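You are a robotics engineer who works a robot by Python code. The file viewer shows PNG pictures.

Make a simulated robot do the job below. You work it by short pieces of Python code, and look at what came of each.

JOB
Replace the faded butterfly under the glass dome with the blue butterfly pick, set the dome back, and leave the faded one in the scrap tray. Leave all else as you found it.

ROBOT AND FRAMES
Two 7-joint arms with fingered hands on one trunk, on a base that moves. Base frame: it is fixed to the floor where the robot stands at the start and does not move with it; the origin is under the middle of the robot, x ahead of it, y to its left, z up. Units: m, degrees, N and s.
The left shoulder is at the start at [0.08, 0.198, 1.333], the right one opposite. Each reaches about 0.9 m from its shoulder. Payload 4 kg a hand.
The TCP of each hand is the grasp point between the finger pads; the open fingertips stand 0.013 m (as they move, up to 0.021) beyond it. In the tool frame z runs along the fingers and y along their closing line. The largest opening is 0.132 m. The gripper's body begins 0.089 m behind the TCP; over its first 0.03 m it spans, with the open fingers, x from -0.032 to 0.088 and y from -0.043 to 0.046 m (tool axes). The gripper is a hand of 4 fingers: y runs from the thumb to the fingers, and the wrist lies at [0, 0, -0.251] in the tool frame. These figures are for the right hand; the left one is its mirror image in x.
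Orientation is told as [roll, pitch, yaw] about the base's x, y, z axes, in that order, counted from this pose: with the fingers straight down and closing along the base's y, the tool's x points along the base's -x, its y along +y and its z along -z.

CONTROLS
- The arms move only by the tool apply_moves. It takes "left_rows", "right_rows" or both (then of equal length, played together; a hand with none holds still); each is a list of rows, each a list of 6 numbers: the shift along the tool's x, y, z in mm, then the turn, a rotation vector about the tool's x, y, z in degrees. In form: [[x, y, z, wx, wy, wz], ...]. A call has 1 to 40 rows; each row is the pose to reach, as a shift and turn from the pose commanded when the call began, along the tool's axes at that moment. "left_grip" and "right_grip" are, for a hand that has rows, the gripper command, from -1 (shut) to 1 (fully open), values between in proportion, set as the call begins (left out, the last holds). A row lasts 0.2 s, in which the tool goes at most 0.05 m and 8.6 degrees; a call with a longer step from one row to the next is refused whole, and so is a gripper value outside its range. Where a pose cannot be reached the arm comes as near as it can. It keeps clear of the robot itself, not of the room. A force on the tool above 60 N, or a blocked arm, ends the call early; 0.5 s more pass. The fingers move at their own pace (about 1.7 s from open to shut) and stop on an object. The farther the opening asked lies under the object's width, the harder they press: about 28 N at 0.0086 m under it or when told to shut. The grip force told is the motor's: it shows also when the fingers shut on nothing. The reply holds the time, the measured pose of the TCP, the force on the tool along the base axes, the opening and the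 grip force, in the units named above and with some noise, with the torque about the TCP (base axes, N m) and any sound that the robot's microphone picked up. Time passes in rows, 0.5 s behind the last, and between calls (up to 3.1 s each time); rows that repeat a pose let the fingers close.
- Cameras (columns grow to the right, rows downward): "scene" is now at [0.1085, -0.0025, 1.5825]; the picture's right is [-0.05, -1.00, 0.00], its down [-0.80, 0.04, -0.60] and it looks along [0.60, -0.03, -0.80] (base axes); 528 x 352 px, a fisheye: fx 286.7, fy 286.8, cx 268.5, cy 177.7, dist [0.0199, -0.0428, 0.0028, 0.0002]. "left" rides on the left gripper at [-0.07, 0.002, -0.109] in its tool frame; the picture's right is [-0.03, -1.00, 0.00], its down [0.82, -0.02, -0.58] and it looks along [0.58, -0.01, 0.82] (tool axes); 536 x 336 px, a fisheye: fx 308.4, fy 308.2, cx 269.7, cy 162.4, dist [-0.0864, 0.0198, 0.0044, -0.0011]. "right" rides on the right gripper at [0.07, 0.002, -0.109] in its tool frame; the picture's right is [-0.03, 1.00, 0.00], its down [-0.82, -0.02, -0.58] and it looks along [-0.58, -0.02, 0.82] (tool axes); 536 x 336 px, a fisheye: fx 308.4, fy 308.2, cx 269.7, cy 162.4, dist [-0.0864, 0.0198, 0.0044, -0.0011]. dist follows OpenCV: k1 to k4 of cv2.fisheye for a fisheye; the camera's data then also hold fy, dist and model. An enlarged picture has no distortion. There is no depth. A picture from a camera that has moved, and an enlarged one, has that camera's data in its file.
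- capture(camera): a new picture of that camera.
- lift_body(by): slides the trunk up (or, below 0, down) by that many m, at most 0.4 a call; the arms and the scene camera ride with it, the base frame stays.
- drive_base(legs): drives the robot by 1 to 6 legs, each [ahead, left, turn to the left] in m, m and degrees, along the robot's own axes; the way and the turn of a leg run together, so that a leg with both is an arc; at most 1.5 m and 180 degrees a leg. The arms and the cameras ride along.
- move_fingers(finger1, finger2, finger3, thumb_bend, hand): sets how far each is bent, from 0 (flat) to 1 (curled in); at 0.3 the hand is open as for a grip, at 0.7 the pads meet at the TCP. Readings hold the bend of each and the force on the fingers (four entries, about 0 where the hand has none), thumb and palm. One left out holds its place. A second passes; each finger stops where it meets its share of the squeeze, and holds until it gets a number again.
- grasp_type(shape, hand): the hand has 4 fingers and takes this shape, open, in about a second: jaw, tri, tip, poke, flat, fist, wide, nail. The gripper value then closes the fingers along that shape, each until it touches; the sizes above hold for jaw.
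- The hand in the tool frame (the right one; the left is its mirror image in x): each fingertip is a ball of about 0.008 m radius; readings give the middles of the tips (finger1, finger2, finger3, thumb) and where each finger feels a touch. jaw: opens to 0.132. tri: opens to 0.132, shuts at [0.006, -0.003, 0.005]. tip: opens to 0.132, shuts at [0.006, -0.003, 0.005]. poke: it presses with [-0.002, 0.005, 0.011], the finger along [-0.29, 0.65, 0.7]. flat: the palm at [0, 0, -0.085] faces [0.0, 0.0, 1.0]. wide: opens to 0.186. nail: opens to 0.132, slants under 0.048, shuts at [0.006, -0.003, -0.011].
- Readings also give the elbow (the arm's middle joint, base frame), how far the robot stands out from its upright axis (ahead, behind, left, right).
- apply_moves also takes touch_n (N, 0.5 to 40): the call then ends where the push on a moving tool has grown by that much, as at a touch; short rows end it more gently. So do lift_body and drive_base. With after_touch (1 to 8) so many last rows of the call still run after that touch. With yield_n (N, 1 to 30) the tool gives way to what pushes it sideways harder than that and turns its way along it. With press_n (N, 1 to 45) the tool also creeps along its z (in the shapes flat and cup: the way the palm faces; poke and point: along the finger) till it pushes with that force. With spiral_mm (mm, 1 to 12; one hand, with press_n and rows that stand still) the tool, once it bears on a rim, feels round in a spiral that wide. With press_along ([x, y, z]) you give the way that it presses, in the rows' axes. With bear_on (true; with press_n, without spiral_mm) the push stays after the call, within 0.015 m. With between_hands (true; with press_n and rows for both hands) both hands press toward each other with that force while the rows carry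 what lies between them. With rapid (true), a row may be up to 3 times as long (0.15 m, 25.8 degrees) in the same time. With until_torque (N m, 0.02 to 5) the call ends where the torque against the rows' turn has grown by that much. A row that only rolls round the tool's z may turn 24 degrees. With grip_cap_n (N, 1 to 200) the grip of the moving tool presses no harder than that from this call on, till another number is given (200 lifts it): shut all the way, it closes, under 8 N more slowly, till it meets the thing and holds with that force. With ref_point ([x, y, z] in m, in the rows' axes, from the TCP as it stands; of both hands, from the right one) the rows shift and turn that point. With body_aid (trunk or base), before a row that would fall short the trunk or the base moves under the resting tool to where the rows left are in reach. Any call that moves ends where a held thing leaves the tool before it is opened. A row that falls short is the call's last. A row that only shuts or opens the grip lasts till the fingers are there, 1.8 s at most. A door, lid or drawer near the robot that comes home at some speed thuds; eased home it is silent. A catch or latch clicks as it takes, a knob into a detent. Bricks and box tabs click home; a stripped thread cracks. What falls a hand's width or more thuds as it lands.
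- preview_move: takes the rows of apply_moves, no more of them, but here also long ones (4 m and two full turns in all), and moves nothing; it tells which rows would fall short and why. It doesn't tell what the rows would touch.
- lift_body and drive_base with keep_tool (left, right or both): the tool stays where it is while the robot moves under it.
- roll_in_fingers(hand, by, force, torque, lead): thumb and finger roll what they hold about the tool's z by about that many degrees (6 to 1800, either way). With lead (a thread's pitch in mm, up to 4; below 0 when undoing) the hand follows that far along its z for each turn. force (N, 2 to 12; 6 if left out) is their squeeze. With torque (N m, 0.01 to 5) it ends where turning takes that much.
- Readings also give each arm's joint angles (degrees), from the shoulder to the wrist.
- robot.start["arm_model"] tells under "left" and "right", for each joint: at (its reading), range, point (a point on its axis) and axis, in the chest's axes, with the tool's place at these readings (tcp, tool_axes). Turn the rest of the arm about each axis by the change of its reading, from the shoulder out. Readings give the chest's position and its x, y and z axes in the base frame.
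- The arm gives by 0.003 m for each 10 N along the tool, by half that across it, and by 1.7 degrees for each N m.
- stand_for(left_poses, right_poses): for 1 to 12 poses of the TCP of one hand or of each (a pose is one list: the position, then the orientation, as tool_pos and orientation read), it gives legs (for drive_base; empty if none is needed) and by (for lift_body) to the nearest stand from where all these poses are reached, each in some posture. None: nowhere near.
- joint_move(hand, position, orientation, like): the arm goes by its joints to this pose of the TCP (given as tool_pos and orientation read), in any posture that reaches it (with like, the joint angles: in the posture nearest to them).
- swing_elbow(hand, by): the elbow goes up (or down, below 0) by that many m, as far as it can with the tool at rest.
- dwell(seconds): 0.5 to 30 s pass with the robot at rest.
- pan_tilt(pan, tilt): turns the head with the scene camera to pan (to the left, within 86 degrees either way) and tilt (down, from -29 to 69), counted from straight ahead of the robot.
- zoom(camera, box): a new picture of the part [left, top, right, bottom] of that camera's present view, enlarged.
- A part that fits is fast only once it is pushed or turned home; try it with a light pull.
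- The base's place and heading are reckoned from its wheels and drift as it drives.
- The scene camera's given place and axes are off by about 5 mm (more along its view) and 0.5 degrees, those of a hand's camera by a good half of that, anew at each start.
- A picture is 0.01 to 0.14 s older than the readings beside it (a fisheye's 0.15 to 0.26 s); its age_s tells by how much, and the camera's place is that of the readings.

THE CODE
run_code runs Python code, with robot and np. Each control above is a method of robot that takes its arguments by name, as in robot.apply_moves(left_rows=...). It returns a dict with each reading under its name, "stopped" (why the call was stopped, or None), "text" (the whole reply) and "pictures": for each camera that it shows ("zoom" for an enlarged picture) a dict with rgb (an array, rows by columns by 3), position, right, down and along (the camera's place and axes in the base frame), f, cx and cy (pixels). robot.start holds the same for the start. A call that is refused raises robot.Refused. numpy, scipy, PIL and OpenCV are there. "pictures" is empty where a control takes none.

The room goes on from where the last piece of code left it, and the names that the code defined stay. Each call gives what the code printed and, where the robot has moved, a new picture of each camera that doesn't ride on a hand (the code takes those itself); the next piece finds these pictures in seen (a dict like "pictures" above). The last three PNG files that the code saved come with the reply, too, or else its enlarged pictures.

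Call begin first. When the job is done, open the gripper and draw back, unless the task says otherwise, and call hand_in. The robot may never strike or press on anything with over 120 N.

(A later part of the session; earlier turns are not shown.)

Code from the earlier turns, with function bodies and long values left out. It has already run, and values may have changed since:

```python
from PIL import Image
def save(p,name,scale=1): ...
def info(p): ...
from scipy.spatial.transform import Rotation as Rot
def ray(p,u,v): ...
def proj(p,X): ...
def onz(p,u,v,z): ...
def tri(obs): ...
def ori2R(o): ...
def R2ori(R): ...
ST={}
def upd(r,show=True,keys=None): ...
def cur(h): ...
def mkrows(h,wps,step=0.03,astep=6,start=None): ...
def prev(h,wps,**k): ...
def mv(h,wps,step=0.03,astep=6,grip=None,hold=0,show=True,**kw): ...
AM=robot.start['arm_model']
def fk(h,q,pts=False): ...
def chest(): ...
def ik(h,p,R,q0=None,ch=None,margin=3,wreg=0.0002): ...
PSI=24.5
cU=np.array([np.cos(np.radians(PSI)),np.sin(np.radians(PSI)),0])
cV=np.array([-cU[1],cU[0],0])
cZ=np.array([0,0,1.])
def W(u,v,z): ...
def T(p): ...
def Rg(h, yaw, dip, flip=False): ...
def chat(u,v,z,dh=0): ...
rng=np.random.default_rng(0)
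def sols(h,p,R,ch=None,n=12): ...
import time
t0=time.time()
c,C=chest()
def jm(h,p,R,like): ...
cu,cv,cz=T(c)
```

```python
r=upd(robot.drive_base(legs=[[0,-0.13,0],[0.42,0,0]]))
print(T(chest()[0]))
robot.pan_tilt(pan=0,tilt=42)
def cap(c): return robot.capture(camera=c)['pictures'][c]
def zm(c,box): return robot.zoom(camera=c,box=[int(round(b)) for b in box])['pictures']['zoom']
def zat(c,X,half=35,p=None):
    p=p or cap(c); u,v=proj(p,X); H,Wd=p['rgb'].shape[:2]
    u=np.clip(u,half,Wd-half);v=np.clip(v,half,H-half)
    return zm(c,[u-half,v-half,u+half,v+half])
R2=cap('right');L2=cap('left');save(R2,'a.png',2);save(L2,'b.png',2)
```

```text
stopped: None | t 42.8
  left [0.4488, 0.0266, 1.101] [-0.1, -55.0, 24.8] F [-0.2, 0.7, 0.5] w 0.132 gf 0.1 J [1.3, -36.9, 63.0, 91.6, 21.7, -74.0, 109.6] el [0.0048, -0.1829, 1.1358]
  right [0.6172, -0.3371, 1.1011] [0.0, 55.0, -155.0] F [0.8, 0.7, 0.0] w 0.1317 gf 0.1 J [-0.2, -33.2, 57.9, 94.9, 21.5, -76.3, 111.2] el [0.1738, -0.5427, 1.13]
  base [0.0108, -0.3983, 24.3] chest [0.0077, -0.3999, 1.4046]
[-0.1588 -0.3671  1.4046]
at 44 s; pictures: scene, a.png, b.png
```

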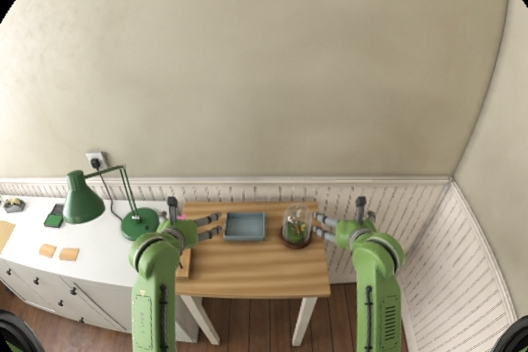

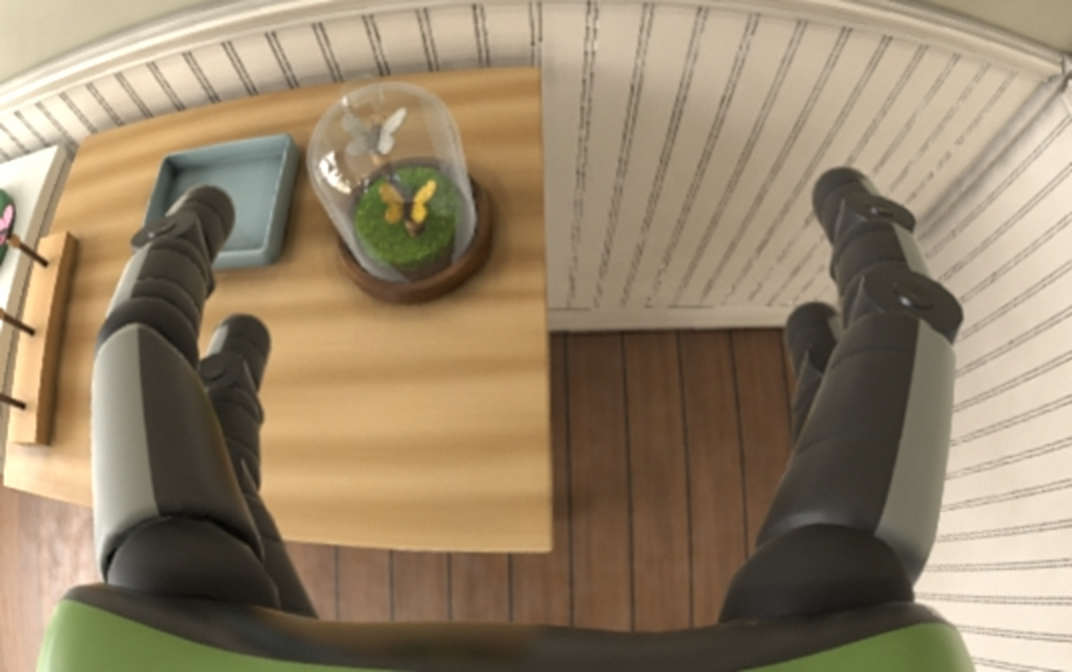

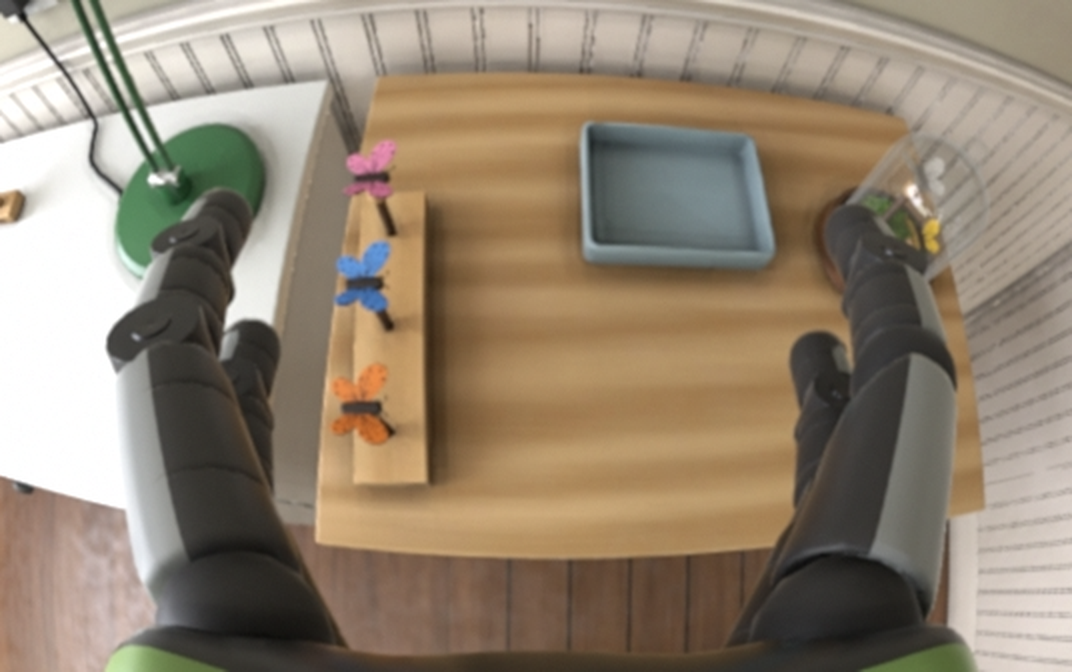

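```python
r=upd(robot.lift_body(by=-0.1))
wr=[(W(0.43,-0.47,0.96),Rg('right',0,8))]; wl=[(W(0.38,-0.17,0.96),Rg('left',15,8))]
prev('right',wr);prev('left',wl)
```

```text
stopped: None | t 45.6
  left [0.4527, 0.0278, 1.0014] [-0.2, -54.8, 25.0] F [-0.3, 0.4, -0.2] w 0.132 gf 0.0 J [1.3, -36.8, 62.8, 91.4, 21.5, -73.5, 109.5] el [0.0035, -0.1843, 1.04]
  right [0.6182, -0.3361, 1.0013] [0.2, 54.8, -154.9] F [-0.2, 0.3, 0.2] w 0.1317 gf 0.1 J [-0.2, -33.0, 57.4, 94.9, 21.4, -75.8, 111.1] el [0.1783, -0.5397, 1.0264]
  base [0.0108, -0.3982, 24.3] chest [0.0105, -0.398, 1.3066]
every row is in reach
right fingertips at the last pose, as now bent (base frame): [[0.625, -0.313, 0.976], [0.621, -0.315, 0.94], [0.56, -0.181, 0.94], [0.564, -0.179, 0.976]]
every row is in reach
left fingertips at the last pose, as now bent (base frame): [[0.374, 0.064, 0.976], [0.37, 0.061, 0.94], [0.464, -0.053, 0.94], [0.468, -0.05, 0.976]]
at 46 s; pictures: scene
```

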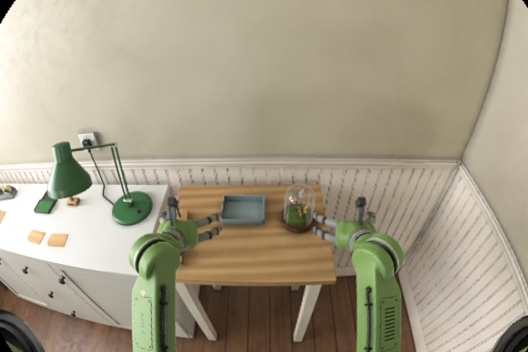

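```python
mv('right',wr);mv('left',wl)
R3=cap('right');L3=cap('left')
dome0=W(0.596,-0.464,0.89)
ZD1=zat('right',dome0,90,R3);save(ZD1,'a.png',1.7)
ZB1=zat('left',W(0.515,-0.063,0.865),60,L3);save(ZB1,'b.png',1.7)
S3=cap('scene');ZS1=zat('scene',dome0,36,S3);save(ZS1,'c.png',1.7)
print(ZD1['rgb'].shape,ZS1['rgb'].shape)
```

```text
stopped: None | t 47.1
  right [0.5877, -0.2488, 0.9588] [0.4, 82.1, -155.3] F [-0.6, -0.2, -0.4] w 0.1317 gf 0.0 J [-20.3, -25.4, 27.2, 96.1, -45.1, -30.0, 150.3] el [0.1426, -0.5705, 0.9883]
  base [0.0108, -0.3982, 24.3] chest [0.0107, -0.3976, 1.3065]
stopped: None | t 48.7
  left [0.4149, 0.0044, 0.9597] [0.4, -82.1, 38.9] F [0.3, -0.6, 0.5] w 0.132 gf 0.0 J [-16.4, -36.4, 29.4, 102.7, -56.4, -39.3, 167.2] el [-0.0845, -0.1991, 1.0023]
  base [0.0108, -0.3982, 24.3] chest [0.0102, -0.3979, 1.3065]
(536, 536, 3) (528, 528, 3)
at 49 s; pictures: scene, a.png, b.png, c.png
```

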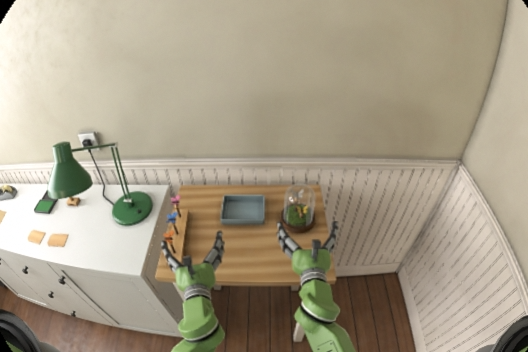

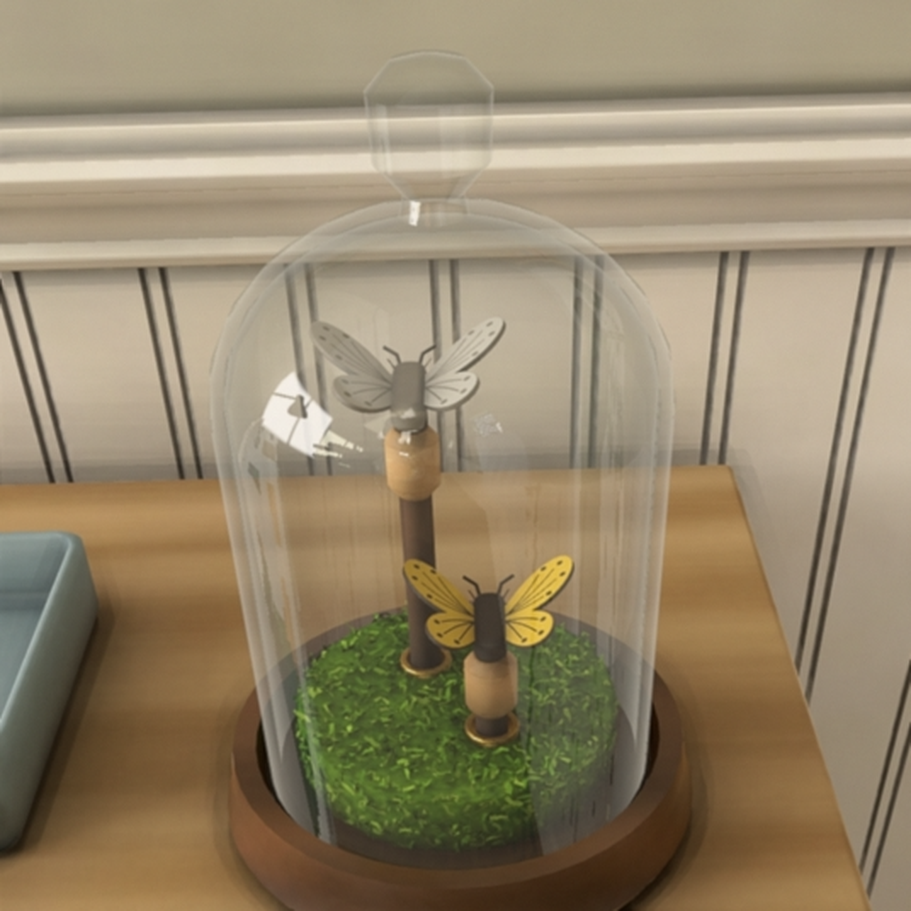

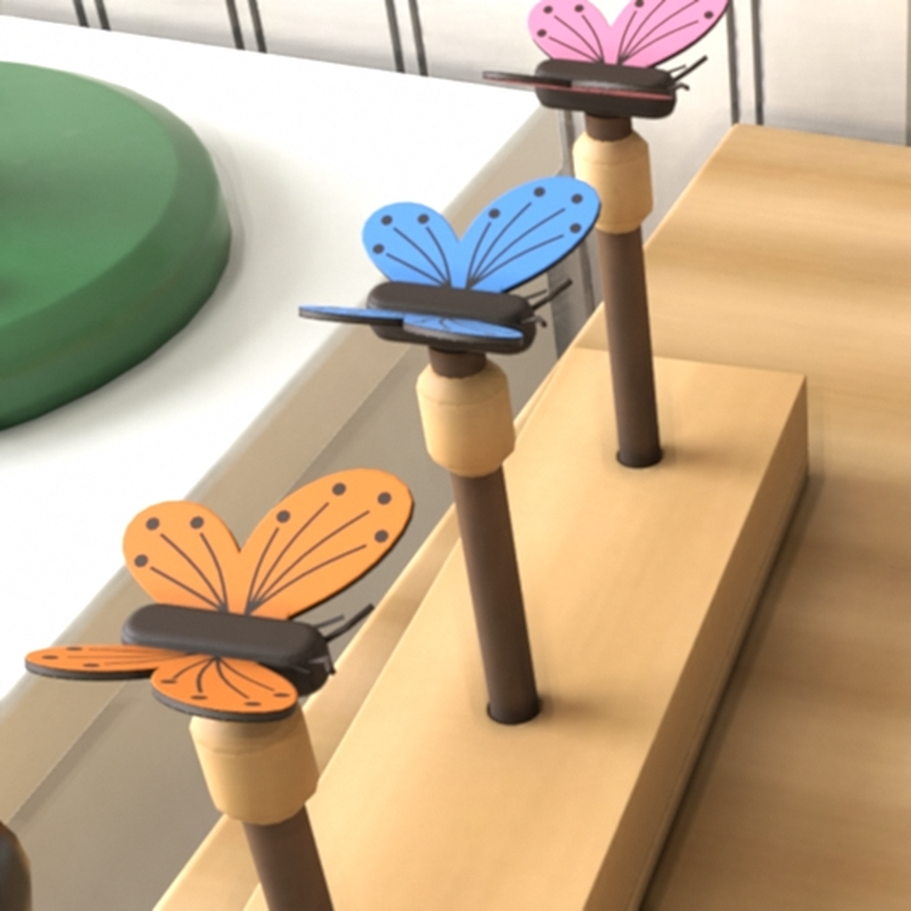

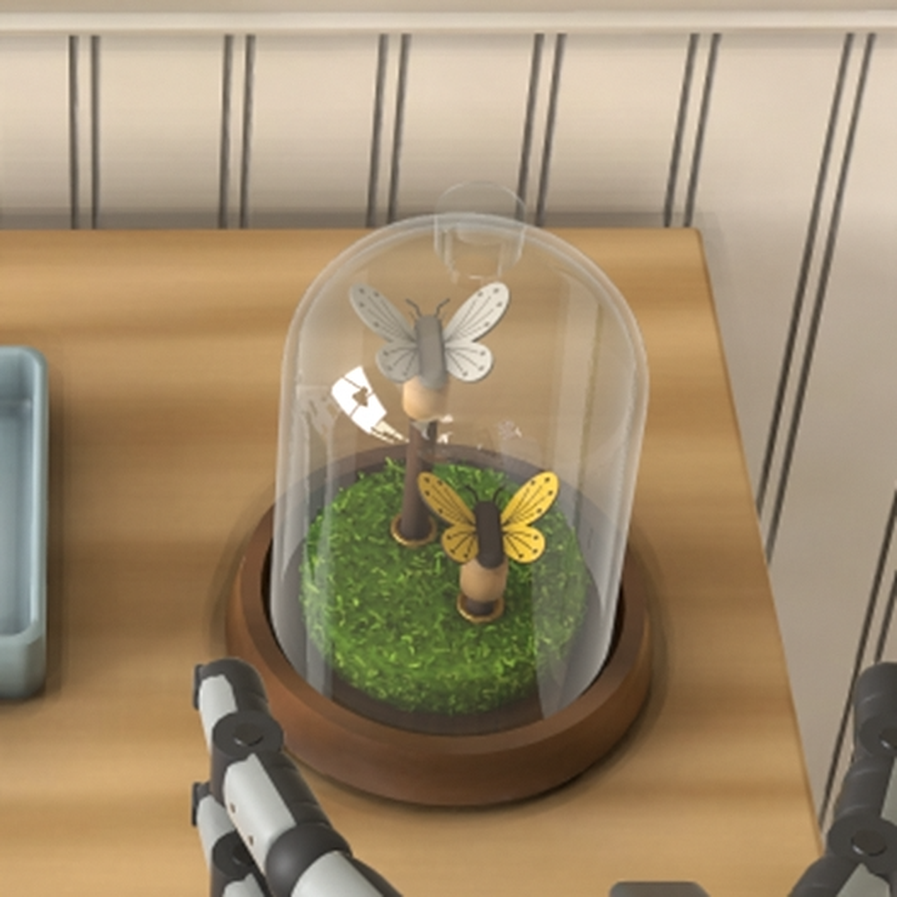

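```python
def aim(h,tgt,yaw,dip,back,dz=0):
    R=Rg(h,yaw,dip); return (np.array(tgt)-R[:,2]*back+cZ*dz,R)
wr=[aim('right',W(0.596,-0.464,0.93),55,8,0.17)]
prev('right',wr)
print(T(wr[0][0]))
```

```text
every row is in reach
right fingertips at the last pose, as now bent (base frame): [[0.778, -0.345, 0.971], [0.777, -0.35, 0.935], [0.632, -0.323, 0.935], [0.633, -0.319, 0.971]]
[ 0.4994 -0.6019  0.9537]
at 49 s; pictures: scene
```

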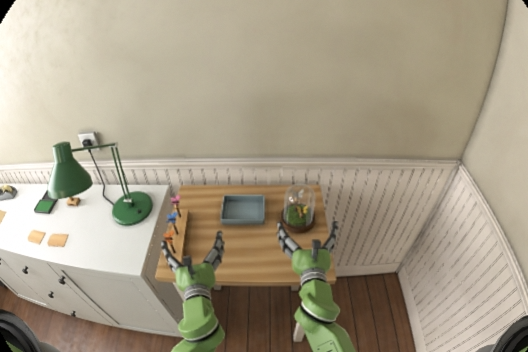

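```python
mv('right',[(W(0.43,-0.55,0.96),Rg('right',25,8))]+wr)
R4=cap('right')
ZD2=zat('right',dome0,92,R4);save(ZD2,'a.png',1.7)
ZB2=zat('right',W(0.515,-0.063,0.865),45,R4);save(ZB2,'b.png',1.7)
ZB3=zat('scene',W(0.515,-0.063,0.865),30);save(ZB3,'c.png',1.7)
```

```text
stopped: None | t 52.3
  right [0.7043, -0.3393, 0.9532] [0.3, 82.1, -100.2] F [0.2, -0.4, 0.2] w 0.1317 gf 0.0 J [29.0, 21.9, 14.6, 51.0, 113.7, -100.9, 29.3] el [0.354, -0.5609, 1.0382]
  base [0.0108, -0.3982, 24.3] chest [0.012, -0.3993, 1.3086]
at 52 s; pictures: scene, a.png, b.png, c.png
```

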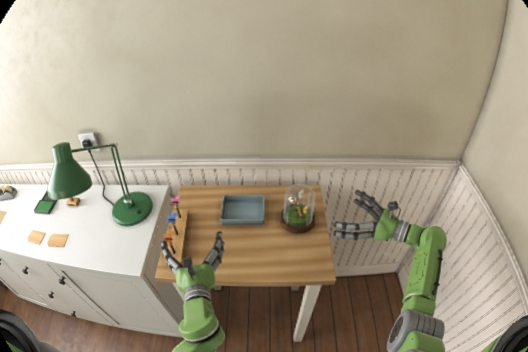

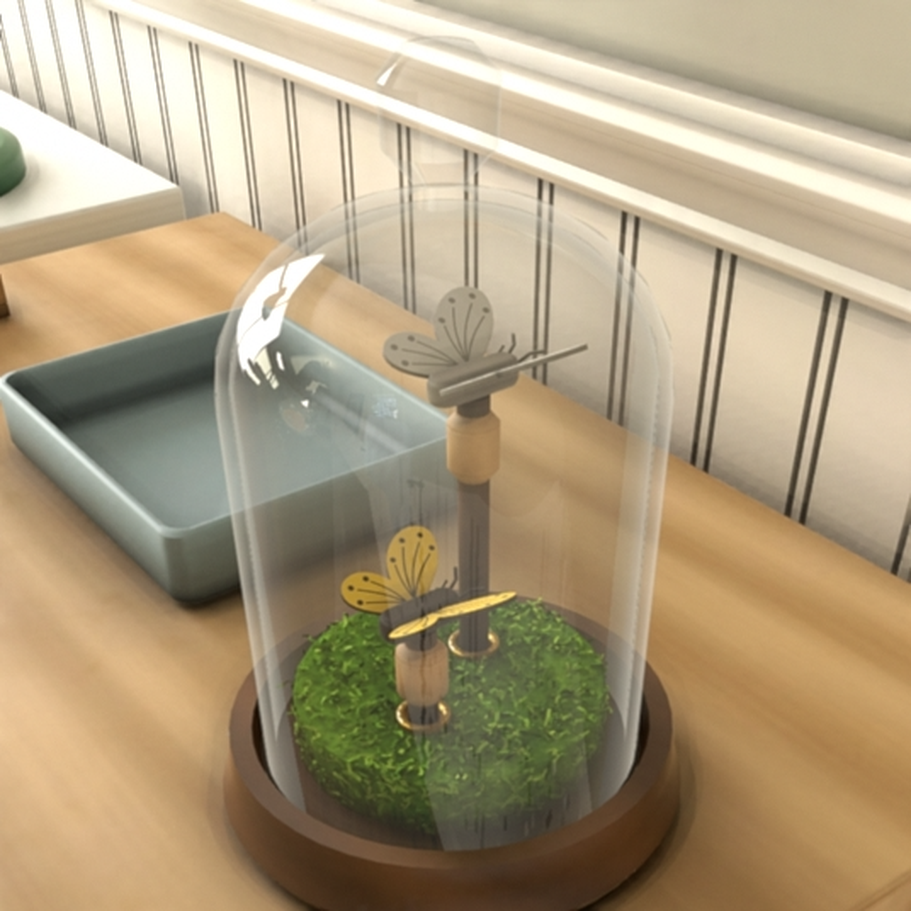

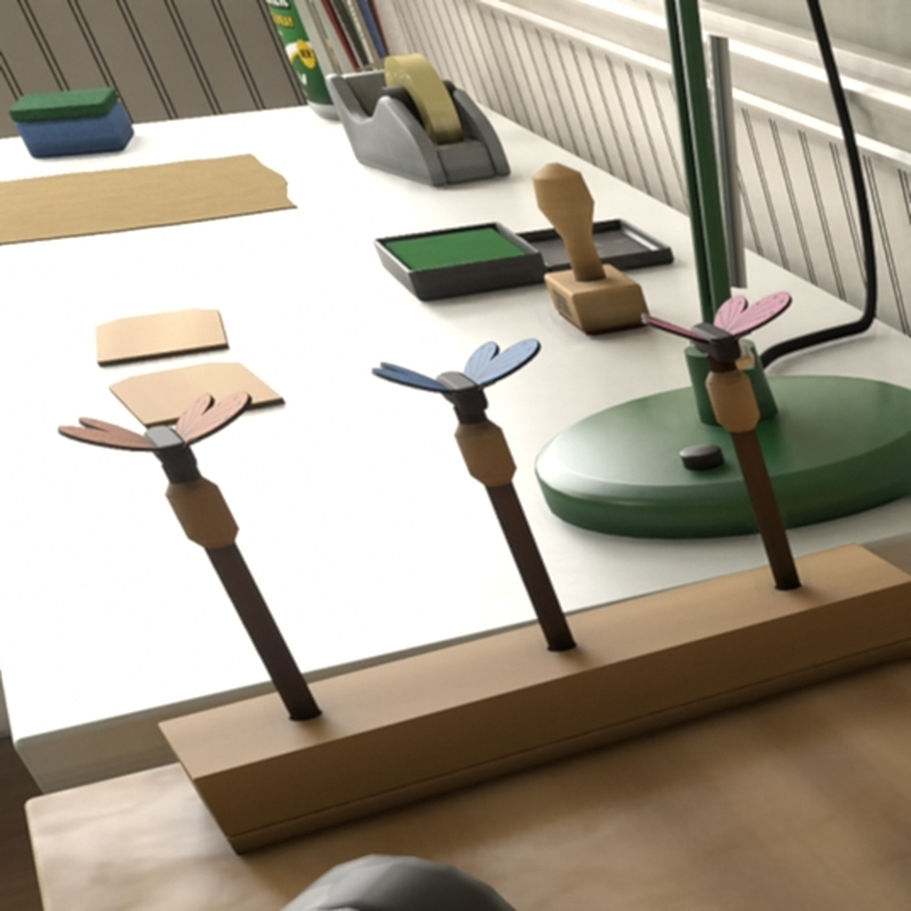

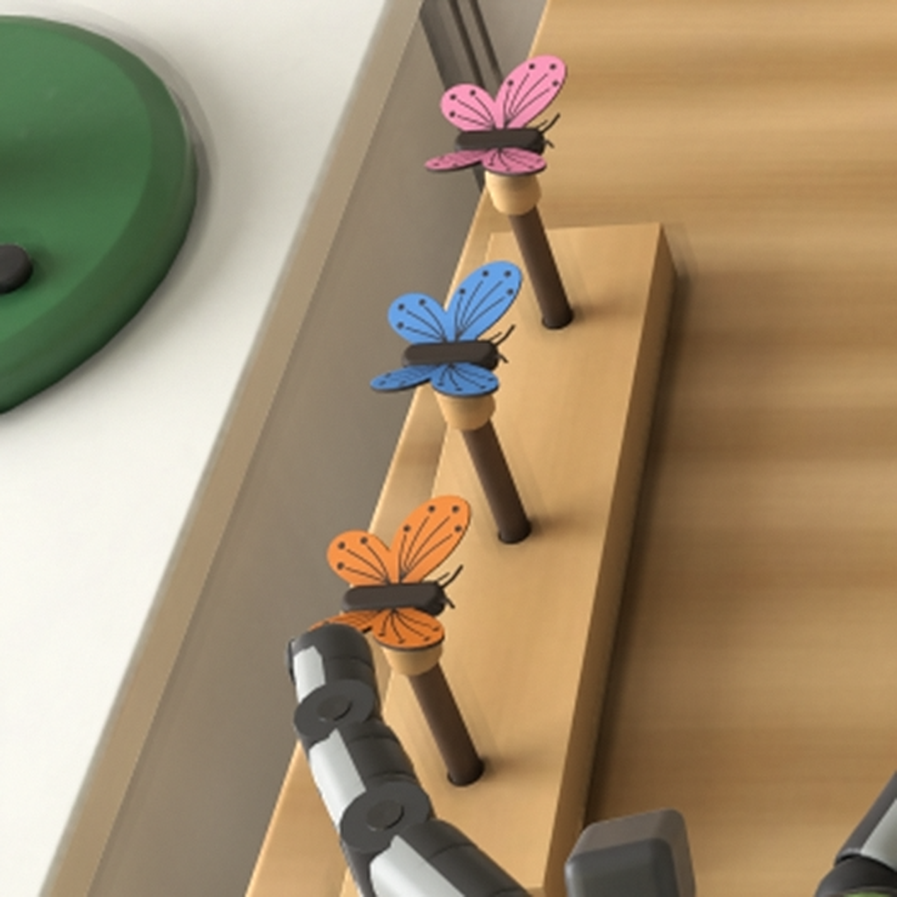

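```python
def tr(name,*obs,s=1.7):
    X,e=tri([(p,(u+.5)/s-.5,(v+.5)/s-.5) for p,u,v in obs]); print(name,T(X),e); return X
def size(p,X,px,s=1.7): return px/s/p['f']*((X-np.array(p['position']))@np.array(p['along']))*1000
Xsock=tr('socket',(ZD1,426,661),(ZD2,474,643))
tr('socket+scene',(ZD1,426,661),(ZD2,474,643),(ZS1,413,529))
Xy=tr('ysocket',(ZD1,492,729),(ZD2,423,715))
Xfb=tr('fbead',(ZD1,413,461),(ZD2,473,446))
Xfbody=tr('fbody',(ZD1,408,395),(ZD2,473,379))
Xyb=tr('ybody',(ZD1,489,626),(ZD2,420,613))
Xyw=tr('y left wing tip',(ZD1,407,562),(ZD2,418,528))
Xyw2=tr('y right wing tip',(ZD1,570,558),(ZD2,515,595))
Xfw=tr('f left wing tip',(ZD1,314,322),(ZD2,468,288))
Xfw2=tr('f right wing tip',(ZD1,503,319),(ZD2,586,347))
Xk=tr('knob',(ZD1,430,122),(ZD2,440,108))
Xn=tr('neck',(ZD1,433,205),(ZD2,441,192))
print('knob d',size(ZD1,Xk,126),'neck',size(ZD1,Xn,62),'bead',size(ZD1,Xfb,53),size(ZD1,Xfb,75),'stem',size(ZD1,Xfb,32),'ferrule',size(ZD1,Xsock,52))
Xd=tr('dome shoulder',(ZD1,443,400),(ZD2,444,400));print('dome d',size(ZD1,Xd,464))
Xb=tr('base',(ZD1,459,750),(ZD2,452,740));print('base d',size(ZD1,Xb,452),size(ZD1,Xb,400), size(ZD1,Xb,325))
Xbh=tr('blue hole',(ZB1,513,710),(ZB2,562,646),(ZB3,514,534))
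Xbb=tr('blue bead',(ZB1,466,418),(ZB2,485,452),(ZB3,467,405))
tr('blue body',(ZB1,452,316),(ZB2,462,390),(ZB3,451,356))
tr('pink hole',(ZB1,639,457),(ZB2,788,585),(ZB3,557,320))
tr('orange hole',(ZB2,305,714),(ZB3,465,775))
print('blue bead',size(ZB1,Xbb,93),'stem',size(ZB1,Xbh,47),'hole',size(ZB1,Xbh,55))
```

```text
socket [ 0.611  -0.4526  0.8361] [1.8, 1.8]
socket+scene [ 0.6069 -0.4564  0.8396] [4.3, 1.5, 3.2]
ysocket [ 0.5828 -0.4696  0.836 ] [1.9, 1.9]
fbead [ 0.6109 -0.4527  0.8934] [1.7, 1.7]
fbody [ 0.611  -0.4525  0.9096] [1.4, 1.4]
ybody [ 0.5831 -0.4695  0.8664] [1.7, 1.7]
y left wing tip [ 0.5956 -0.4508  0.8759] [1.8, 1.8]
y right wing tip [ 0.5964 -0.4885  0.8758] [1.5, 1.5]
f left wing tip [ 0.6248 -0.4317  0.9208] [1.4, 1.4]
f right wing tip [ 0.626  -0.474   0.9201] [1.2, 1.2]
knob [ 0.5975 -0.4608  0.9693] [0.9, 0.9]
neck [ 0.5975 -0.4607  0.9545] [1.1, 1.1]
knob d 23.135141269615296 neck 11.862480502801208 bead 12.225279307513606 17.299923548368312 stem 7.38130071397048 ferrule 13.550104590877206
dome shoulder [ 0.5972 -0.4611  0.9133] [2.9, 2.9]
dome d 98.68641582171334
base [ 0.5978 -0.4609  0.8156] [2.8, 2.8]
base d 119.30380725790297 105.57859049371946 85.78260477614707
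blue hole [ 0.5065 -0.065   0.8282] [1.1, 0.4, 0.9]
blue bead [ 0.5062 -0.0655  0.8841] [1.0, 0.5, 0.9]
blue body [ 0.5073 -0.0651  0.9005] [1.3, 0.4, 1.4]
pink hole [ 0.5803 -0.0584  0.8282] [1.6, 0.7, 1.5]
orange hole [ 0.4325 -0.0719  0.8283] [0.2, 0.2]
blue bead 13.221864205825847 stem 7.573474144698561 hole 8.862576126774911
at 52 s; pictures: none, as the robot has not moved
```

```python
def grip(h,g,n=1,show=True,**kw):
    r=robot.apply_moves(**{h+'_rows':[[0]*6]*n,h+'_grip':g},**kw); upd(r,show,[h]); 
    if show: print('  tips',r[h+'_fingertips'],'bend',r[h+'_bend'],'ff',r[h+'_finger forces'])
    return r
r=robot.grasp_type(shape='tip',hand='left');upd(r,keys=['left']);print(r['left_fingertips'],r['left_bend'])
grip('left',-0.5)
L4=cap('left');save(L4,'a.png',2)
r=robot.grasp_type(shape='tri',hand='right');upd(r,keys=['right']);print(r['right_fingertips'],r['right_bend'])
grip('right',-0.5)
R5=cap('right');save(R5,'b.png',2)
save(zm('scene',[160,170,420,352]),'c.png',2)
```

```text
stopped: None | t 53.2
  left [0.4161, 0.0018, 0.9612] [1.1, -82.0, 38.2] F [-0.4, -0.4, -0.3] w 0.132 gf 0.0 J [-16.4, -36.4, 29.3, 102.7, -56.7, -39.4, 167.5] el [-0.0844, -0.1976, 1.001]
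  base [0.0108, -0.3982, 24.3] chest [0.0121, -0.3993, 1.3086]
[[-0.0181, 0.0737, 0.0051], [0.0178, 0.0741, 0.0052], [0.0184, -0.0738, 0.0051], [-0.0186, -0.074, 0.0054]] [0.3, 0.3, 0.3, 0.3]
stopped: None | t 55.7
  left [0.4161, 0.0018, 0.9612] [1.1, -82.0, 38.1] F [0.6, -0.1, 0.4] w 0.03 gf 0.1 J [-16.4, -36.4, 29.3, 102.7, -56.7, -39.4, 167.5] el [-0.0844, -0.1976, 1.001]
  base [0.0108, -0.3982, 24.3] chest [0.0121, -0.3993, 1.3086]
  tips [[-0.0187, 0.0228, 0.0054], [0.0181, 0.0219, 0.0052], [0.0176, -0.0217, 0.0052], [-0.0186, -0.0231, 0.0054]] bend [0.61, 0.61, 0.61, 0.61] ff [0.0, 0.0, 0.0, 0.0, 0.0, 0.1]
stopped: None | t 56.6
  right [0.7044, -0.3393, 0.9533] [0.3, 82.1, -100.1] F [0.1, 1.4, -0.2] w 0.1317 gf 0.1 J [29.0, 21.8, 14.6, 51.0, 113.7, -100.9, 29.3] el [0.354, -0.5609, 1.0382]
  base [0.0108, -0.3982, 24.3] chest [0.0121, -0.3993, 1.3086]
[[0.0179, 0.0744, 0.0048], [-0.0176, 0.0738, 0.0049], [-0.0178, -0.0739, 0.0049], [0.0184, -0.0742, 0.0046]] [0.3, 0.3, 0.3, 0.3]
stopped: None | t 58.9
  right [0.7044, -0.3393, 0.9533] [0.3, 82.1, -100.1] F [0.1, 0.3, 0.5] w 0.0284 gf 0.0 J [29.0, 21.8, 14.6, 51.0, 113.7, -100.9, 29.3] el [0.354, -0.5609, 1.0382]
  base [0.0108, -0.3982, 24.3] chest [0.0121, -0.3993, 1.3086]
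  tips [[0.0176, 0.0148, 0.0032], [-0.0177, 0.015, 0.0031], [-0.018, -0.015, 0.0027], [0.0185, -0.0199, 0.0041]] bend [0.67, 0.67, 0.67, 0.61] ff [0.0, 0.0, 0.0, 0.1, 0.0, 0.0]
at 59 s; pictures: scene, a.png, b.png, c.png
```

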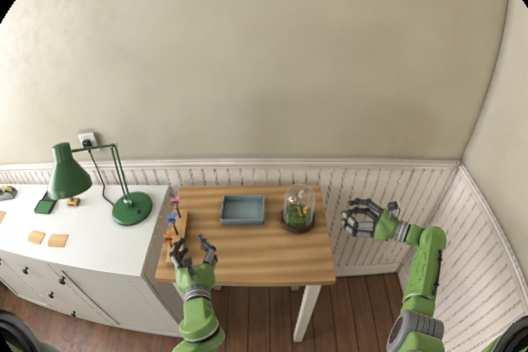

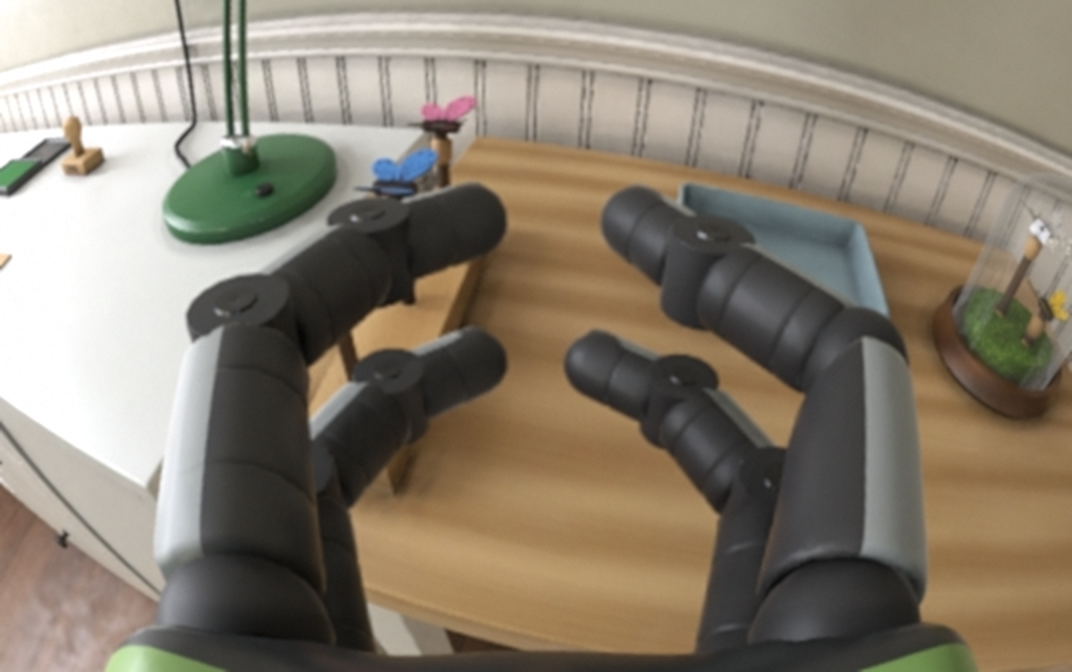

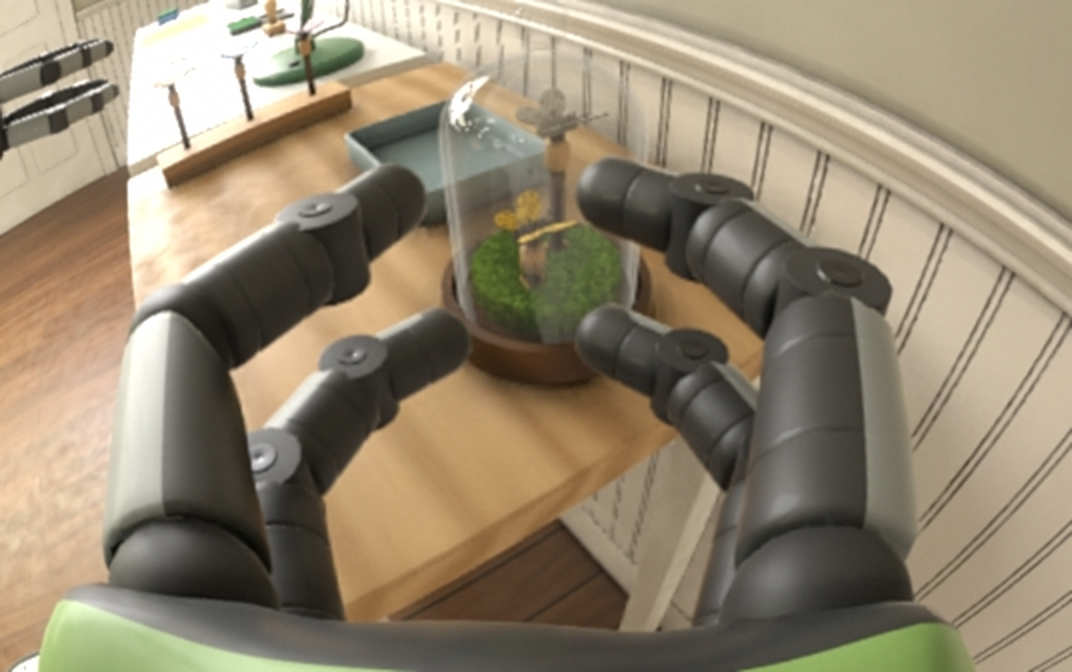

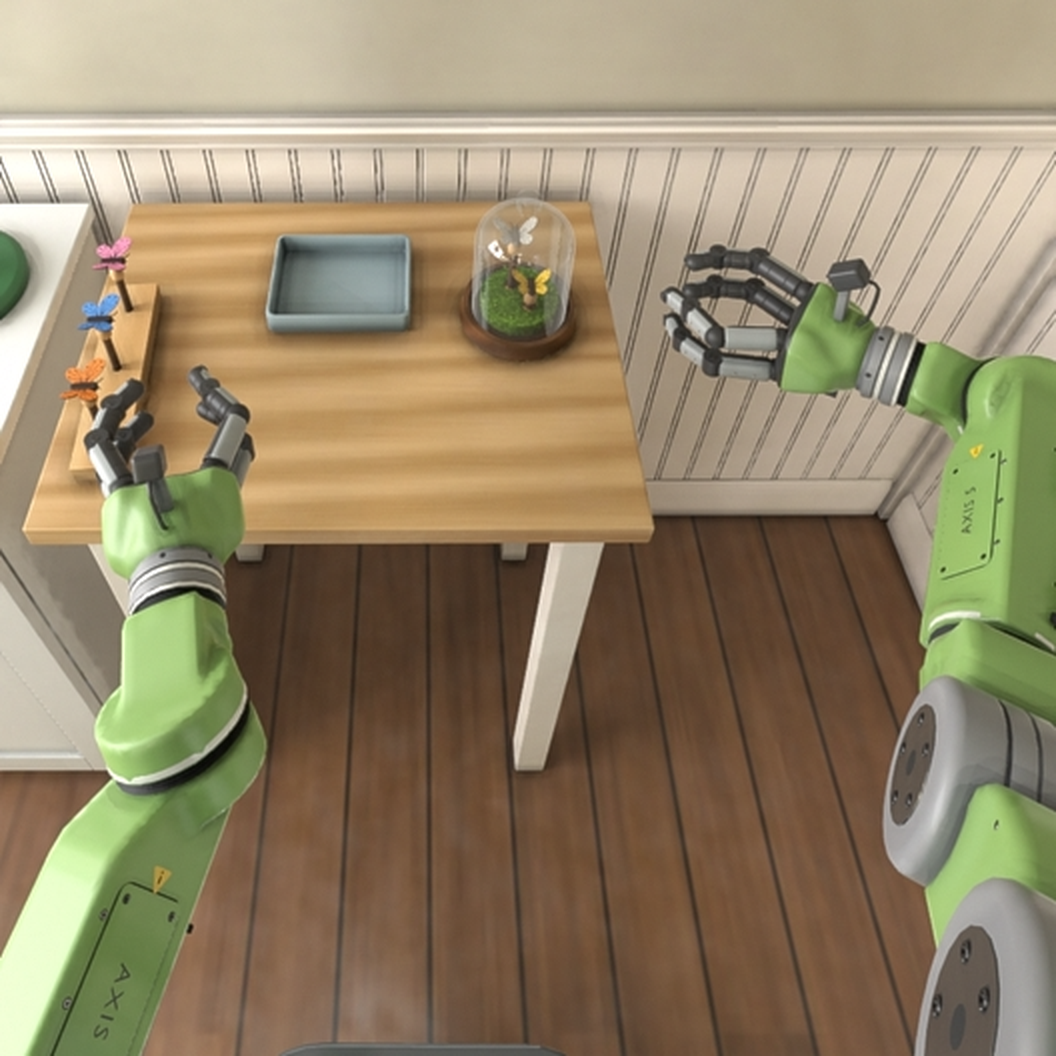

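```python
from PIL import ImageDraw
def tipsW(h):
    p,R=cur(h); return np.array([p+R@np.array(t) for t in ST[h+'_fingertips']])
def ballpts(p,X,r,n=60):
    o=np.array(p['position']);d=X-o;D=np.linalg.norm(d);d/=D
    a=np.cross(d,[0.3,0.2,1]);a/=np.linalg.norm(a);b=np.cross(d,a);s=r/D
    return [proj(p,o+d*np.sqrt(1-s*s)+s*(a*np.cos(t)+b*np.sin(t))) for t in np.linspace(0,2*np.pi,n)]
def ringpts(p,X,r,n=80): return [proj(p,np.array(X)+r*np.array([np.cos(t),np.sin(t),0])) for t in np.linspace(0,2*np.pi,n)]
def over(p,name,curves,s=1.7,dots=True):
    im=Image.fromarray(np.asarray(p['rgb']).astype(np.uint8)); im=im.resize((int(im.width*s),int(im.height*s)),Image.LANCZOS); d=ImageDraw.Draw(im)
    for c in curves:
        for q in c:
            x,y=(q[0]+.5)*s-.5,(q[1]+.5)*s-.5; d.ellipse([x-1,y-1,x+1,y+1],fill=(255,0,0))
    im.save(name)
ZCr=zm('right',[170,50,350,230]); over(ZCr,'a.png',[ballpts(ZCr,X,0.008,40) for X in tipsW('right')]); tr_=tipsW('right'); poseCr=cur('right')
ZCl=zm('left',[190,55,370,235]); over(ZCl,'b.png',[ballpts(ZCl,X,0.008,40) for X in tipsW('left')]); tl_=tipsW('left'); poseCl=cur('left')
print([(proj(ZCr,X)+.5)*1.7-.5 for X in tr_]);print([(proj(ZCl,X)+.5)*1.7-.5 for X in tl_])
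for p,h in((ZCr,'right'),(ZCl,'left')):
    P,R=cur(h); print(R.T@(np.array(p['position'])-P),R.T@np.array(p['along']),R.T@np.array(p['right']),p['f'])
```

```text
[array([693.8085, 313.2871]), array([678.305, 638.6  ]), array([380.0202, 649.0962]), array([291.9667, 308.4329])]
[array([137.9953, 277.192 ]), array([167.1922, 603.5076]), array([634.549 , 611.7531]), array([681.3493, 281.9128])]
[ 0.0695  0.0004 -0.1093] [-0.5761 -0.0161  0.8172] [-0.0255  0.9997  0.0018] 830.9
[-0.0697  0.0021 -0.1098] [ 0.5762 -0.0128  0.8173] [-0.0267 -0.9996  0.0031] 835.4
at 59 s; pictures: a.png, b.png
```

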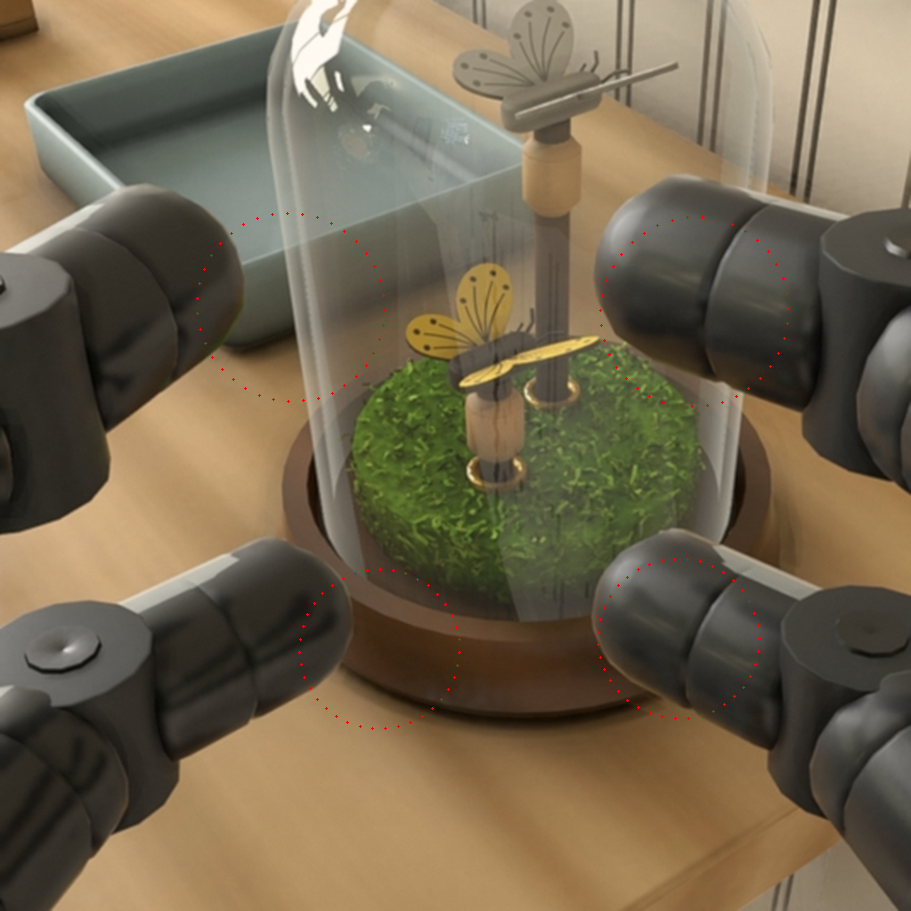

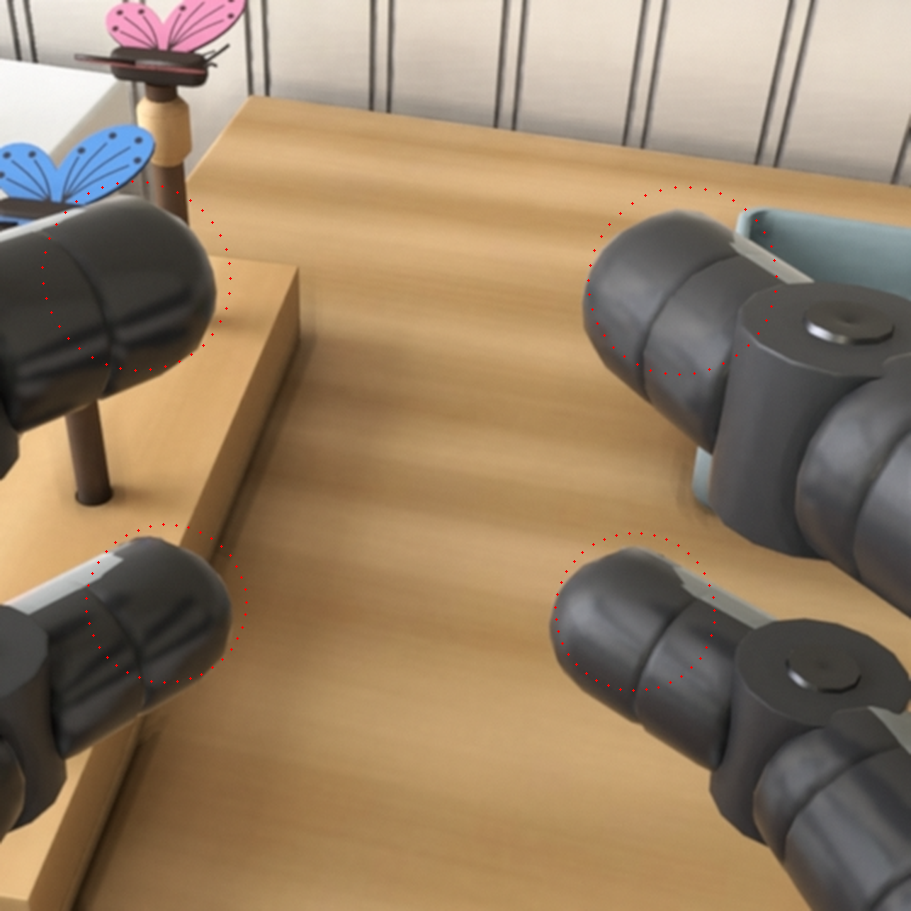

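```python
r=robot.grasp_type(shape='jaw',hand='right');grip('right',-0.5,n=8)
r=upd(robot.dwell(seconds=0.5));print(r['right_fingertips'],r['left_fingertips'])
ZCr=zm('right',[170,50,350,230]); over(ZCr,'a.png',[ballpts(ZCr,X,0.008,40) for X in tipsW('right')]); tr_=tipsW('right'); poseCr=cur('right')
print([(proj(ZCr,X)+.5)*1.7-.5 for X in tr_])
for p,h in((ZCr,'right'),(cap('right'),'right'),(cap('right'),'right')):
    P,R=cur(h); print(R.T@(np.array(p['position'])-P),R.T@np.array(p['along']),R.T@np.array(p['right']),p['f'])
```

```text
stopped: None | t 63.4
  right [0.7044, -0.3393, 0.9533] [0.3, 82.1, -100.1] F [-0.2, -0.6, -0.3] w 0.0338 gf 0.0 J [29.0, 21.8, 14.6, 51.0, 113.7, -100.9, 29.3] el [0.354, -0.5609, 1.0382]
  base [0.0108, -0.3982, 24.3] chest [0.0121, -0.3993, 1.3086]
  tips [[0.0177, 0.0241, 0.0046], [-0.0179, 0.024, 0.0047], [-0.0179, -0.024, 0.0052], [0.0175, -0.0245, 0.0052]] bend [0.6, 0.6, 0.61, 0.6] ff [0.0, 0.1, 0.0, 0.0, 0.0, 0.0]
stopped: None | t 63.9
  left [0.4161, 0.0018, 0.9612] [1.1, -82.0, 38.1] F [0.1, 0.4, -0.4] w 0.0319 gf 0.1 J [-16.4, -36.4, 29.3, 102.7, -56.7, -39.4, 167.5] el [-0.0844, -0.1976, 1.001]
  right [0.7044, -0.3393, 0.9533] [0.3, 82.1, -100.1] F [-0.5, 0.3, -0.1] w 0.0338 gf 0.1 J [29.0, 21.8, 14.6, 51.0, 113.7, -100.9, 29.3] el [0.354, -0.5609, 1.0382]
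  base [0.0108, -0.3982, 24.3] chest [0.0121, -0.3993, 1.3086]
[[0.0177, 0.0241, 0.0046], [-0.0179, 0.024, 0.0047], [-0.0179, -0.024, 0.0052], [0.0175, -0.0245, 0.0052]] [[-0.0175, 0.0237, 0.0044], [0.0186, 0.0237, 0.0051], [0.0182, -0.0239, 0.005], [-0.0182, -0.0235, 0.0048]]
[array([799.4358, 303.9216]), array([765.5661, 629.4906]), array([293.9942, 635.5572]), array([242.7441, 315.8877])]
[ 0.0696  0.0004 -0.1093] [-0.5761 -0.0161  0.8172] [-0.0255  0.9997  0.0018] 830.9
[ 0.0696  0.0004 -0.1093] [-0.5761 -0.0161  0.8172] [-0.0255  0.9997  0.0018] 308.4
[ 0.0696  0.0004 -0.1093] [-0.5761 -0.0161  0.8172] [-0.0255  0.9997  0.0018] 308.4
at 64 s; pictures: scene, a.png
```

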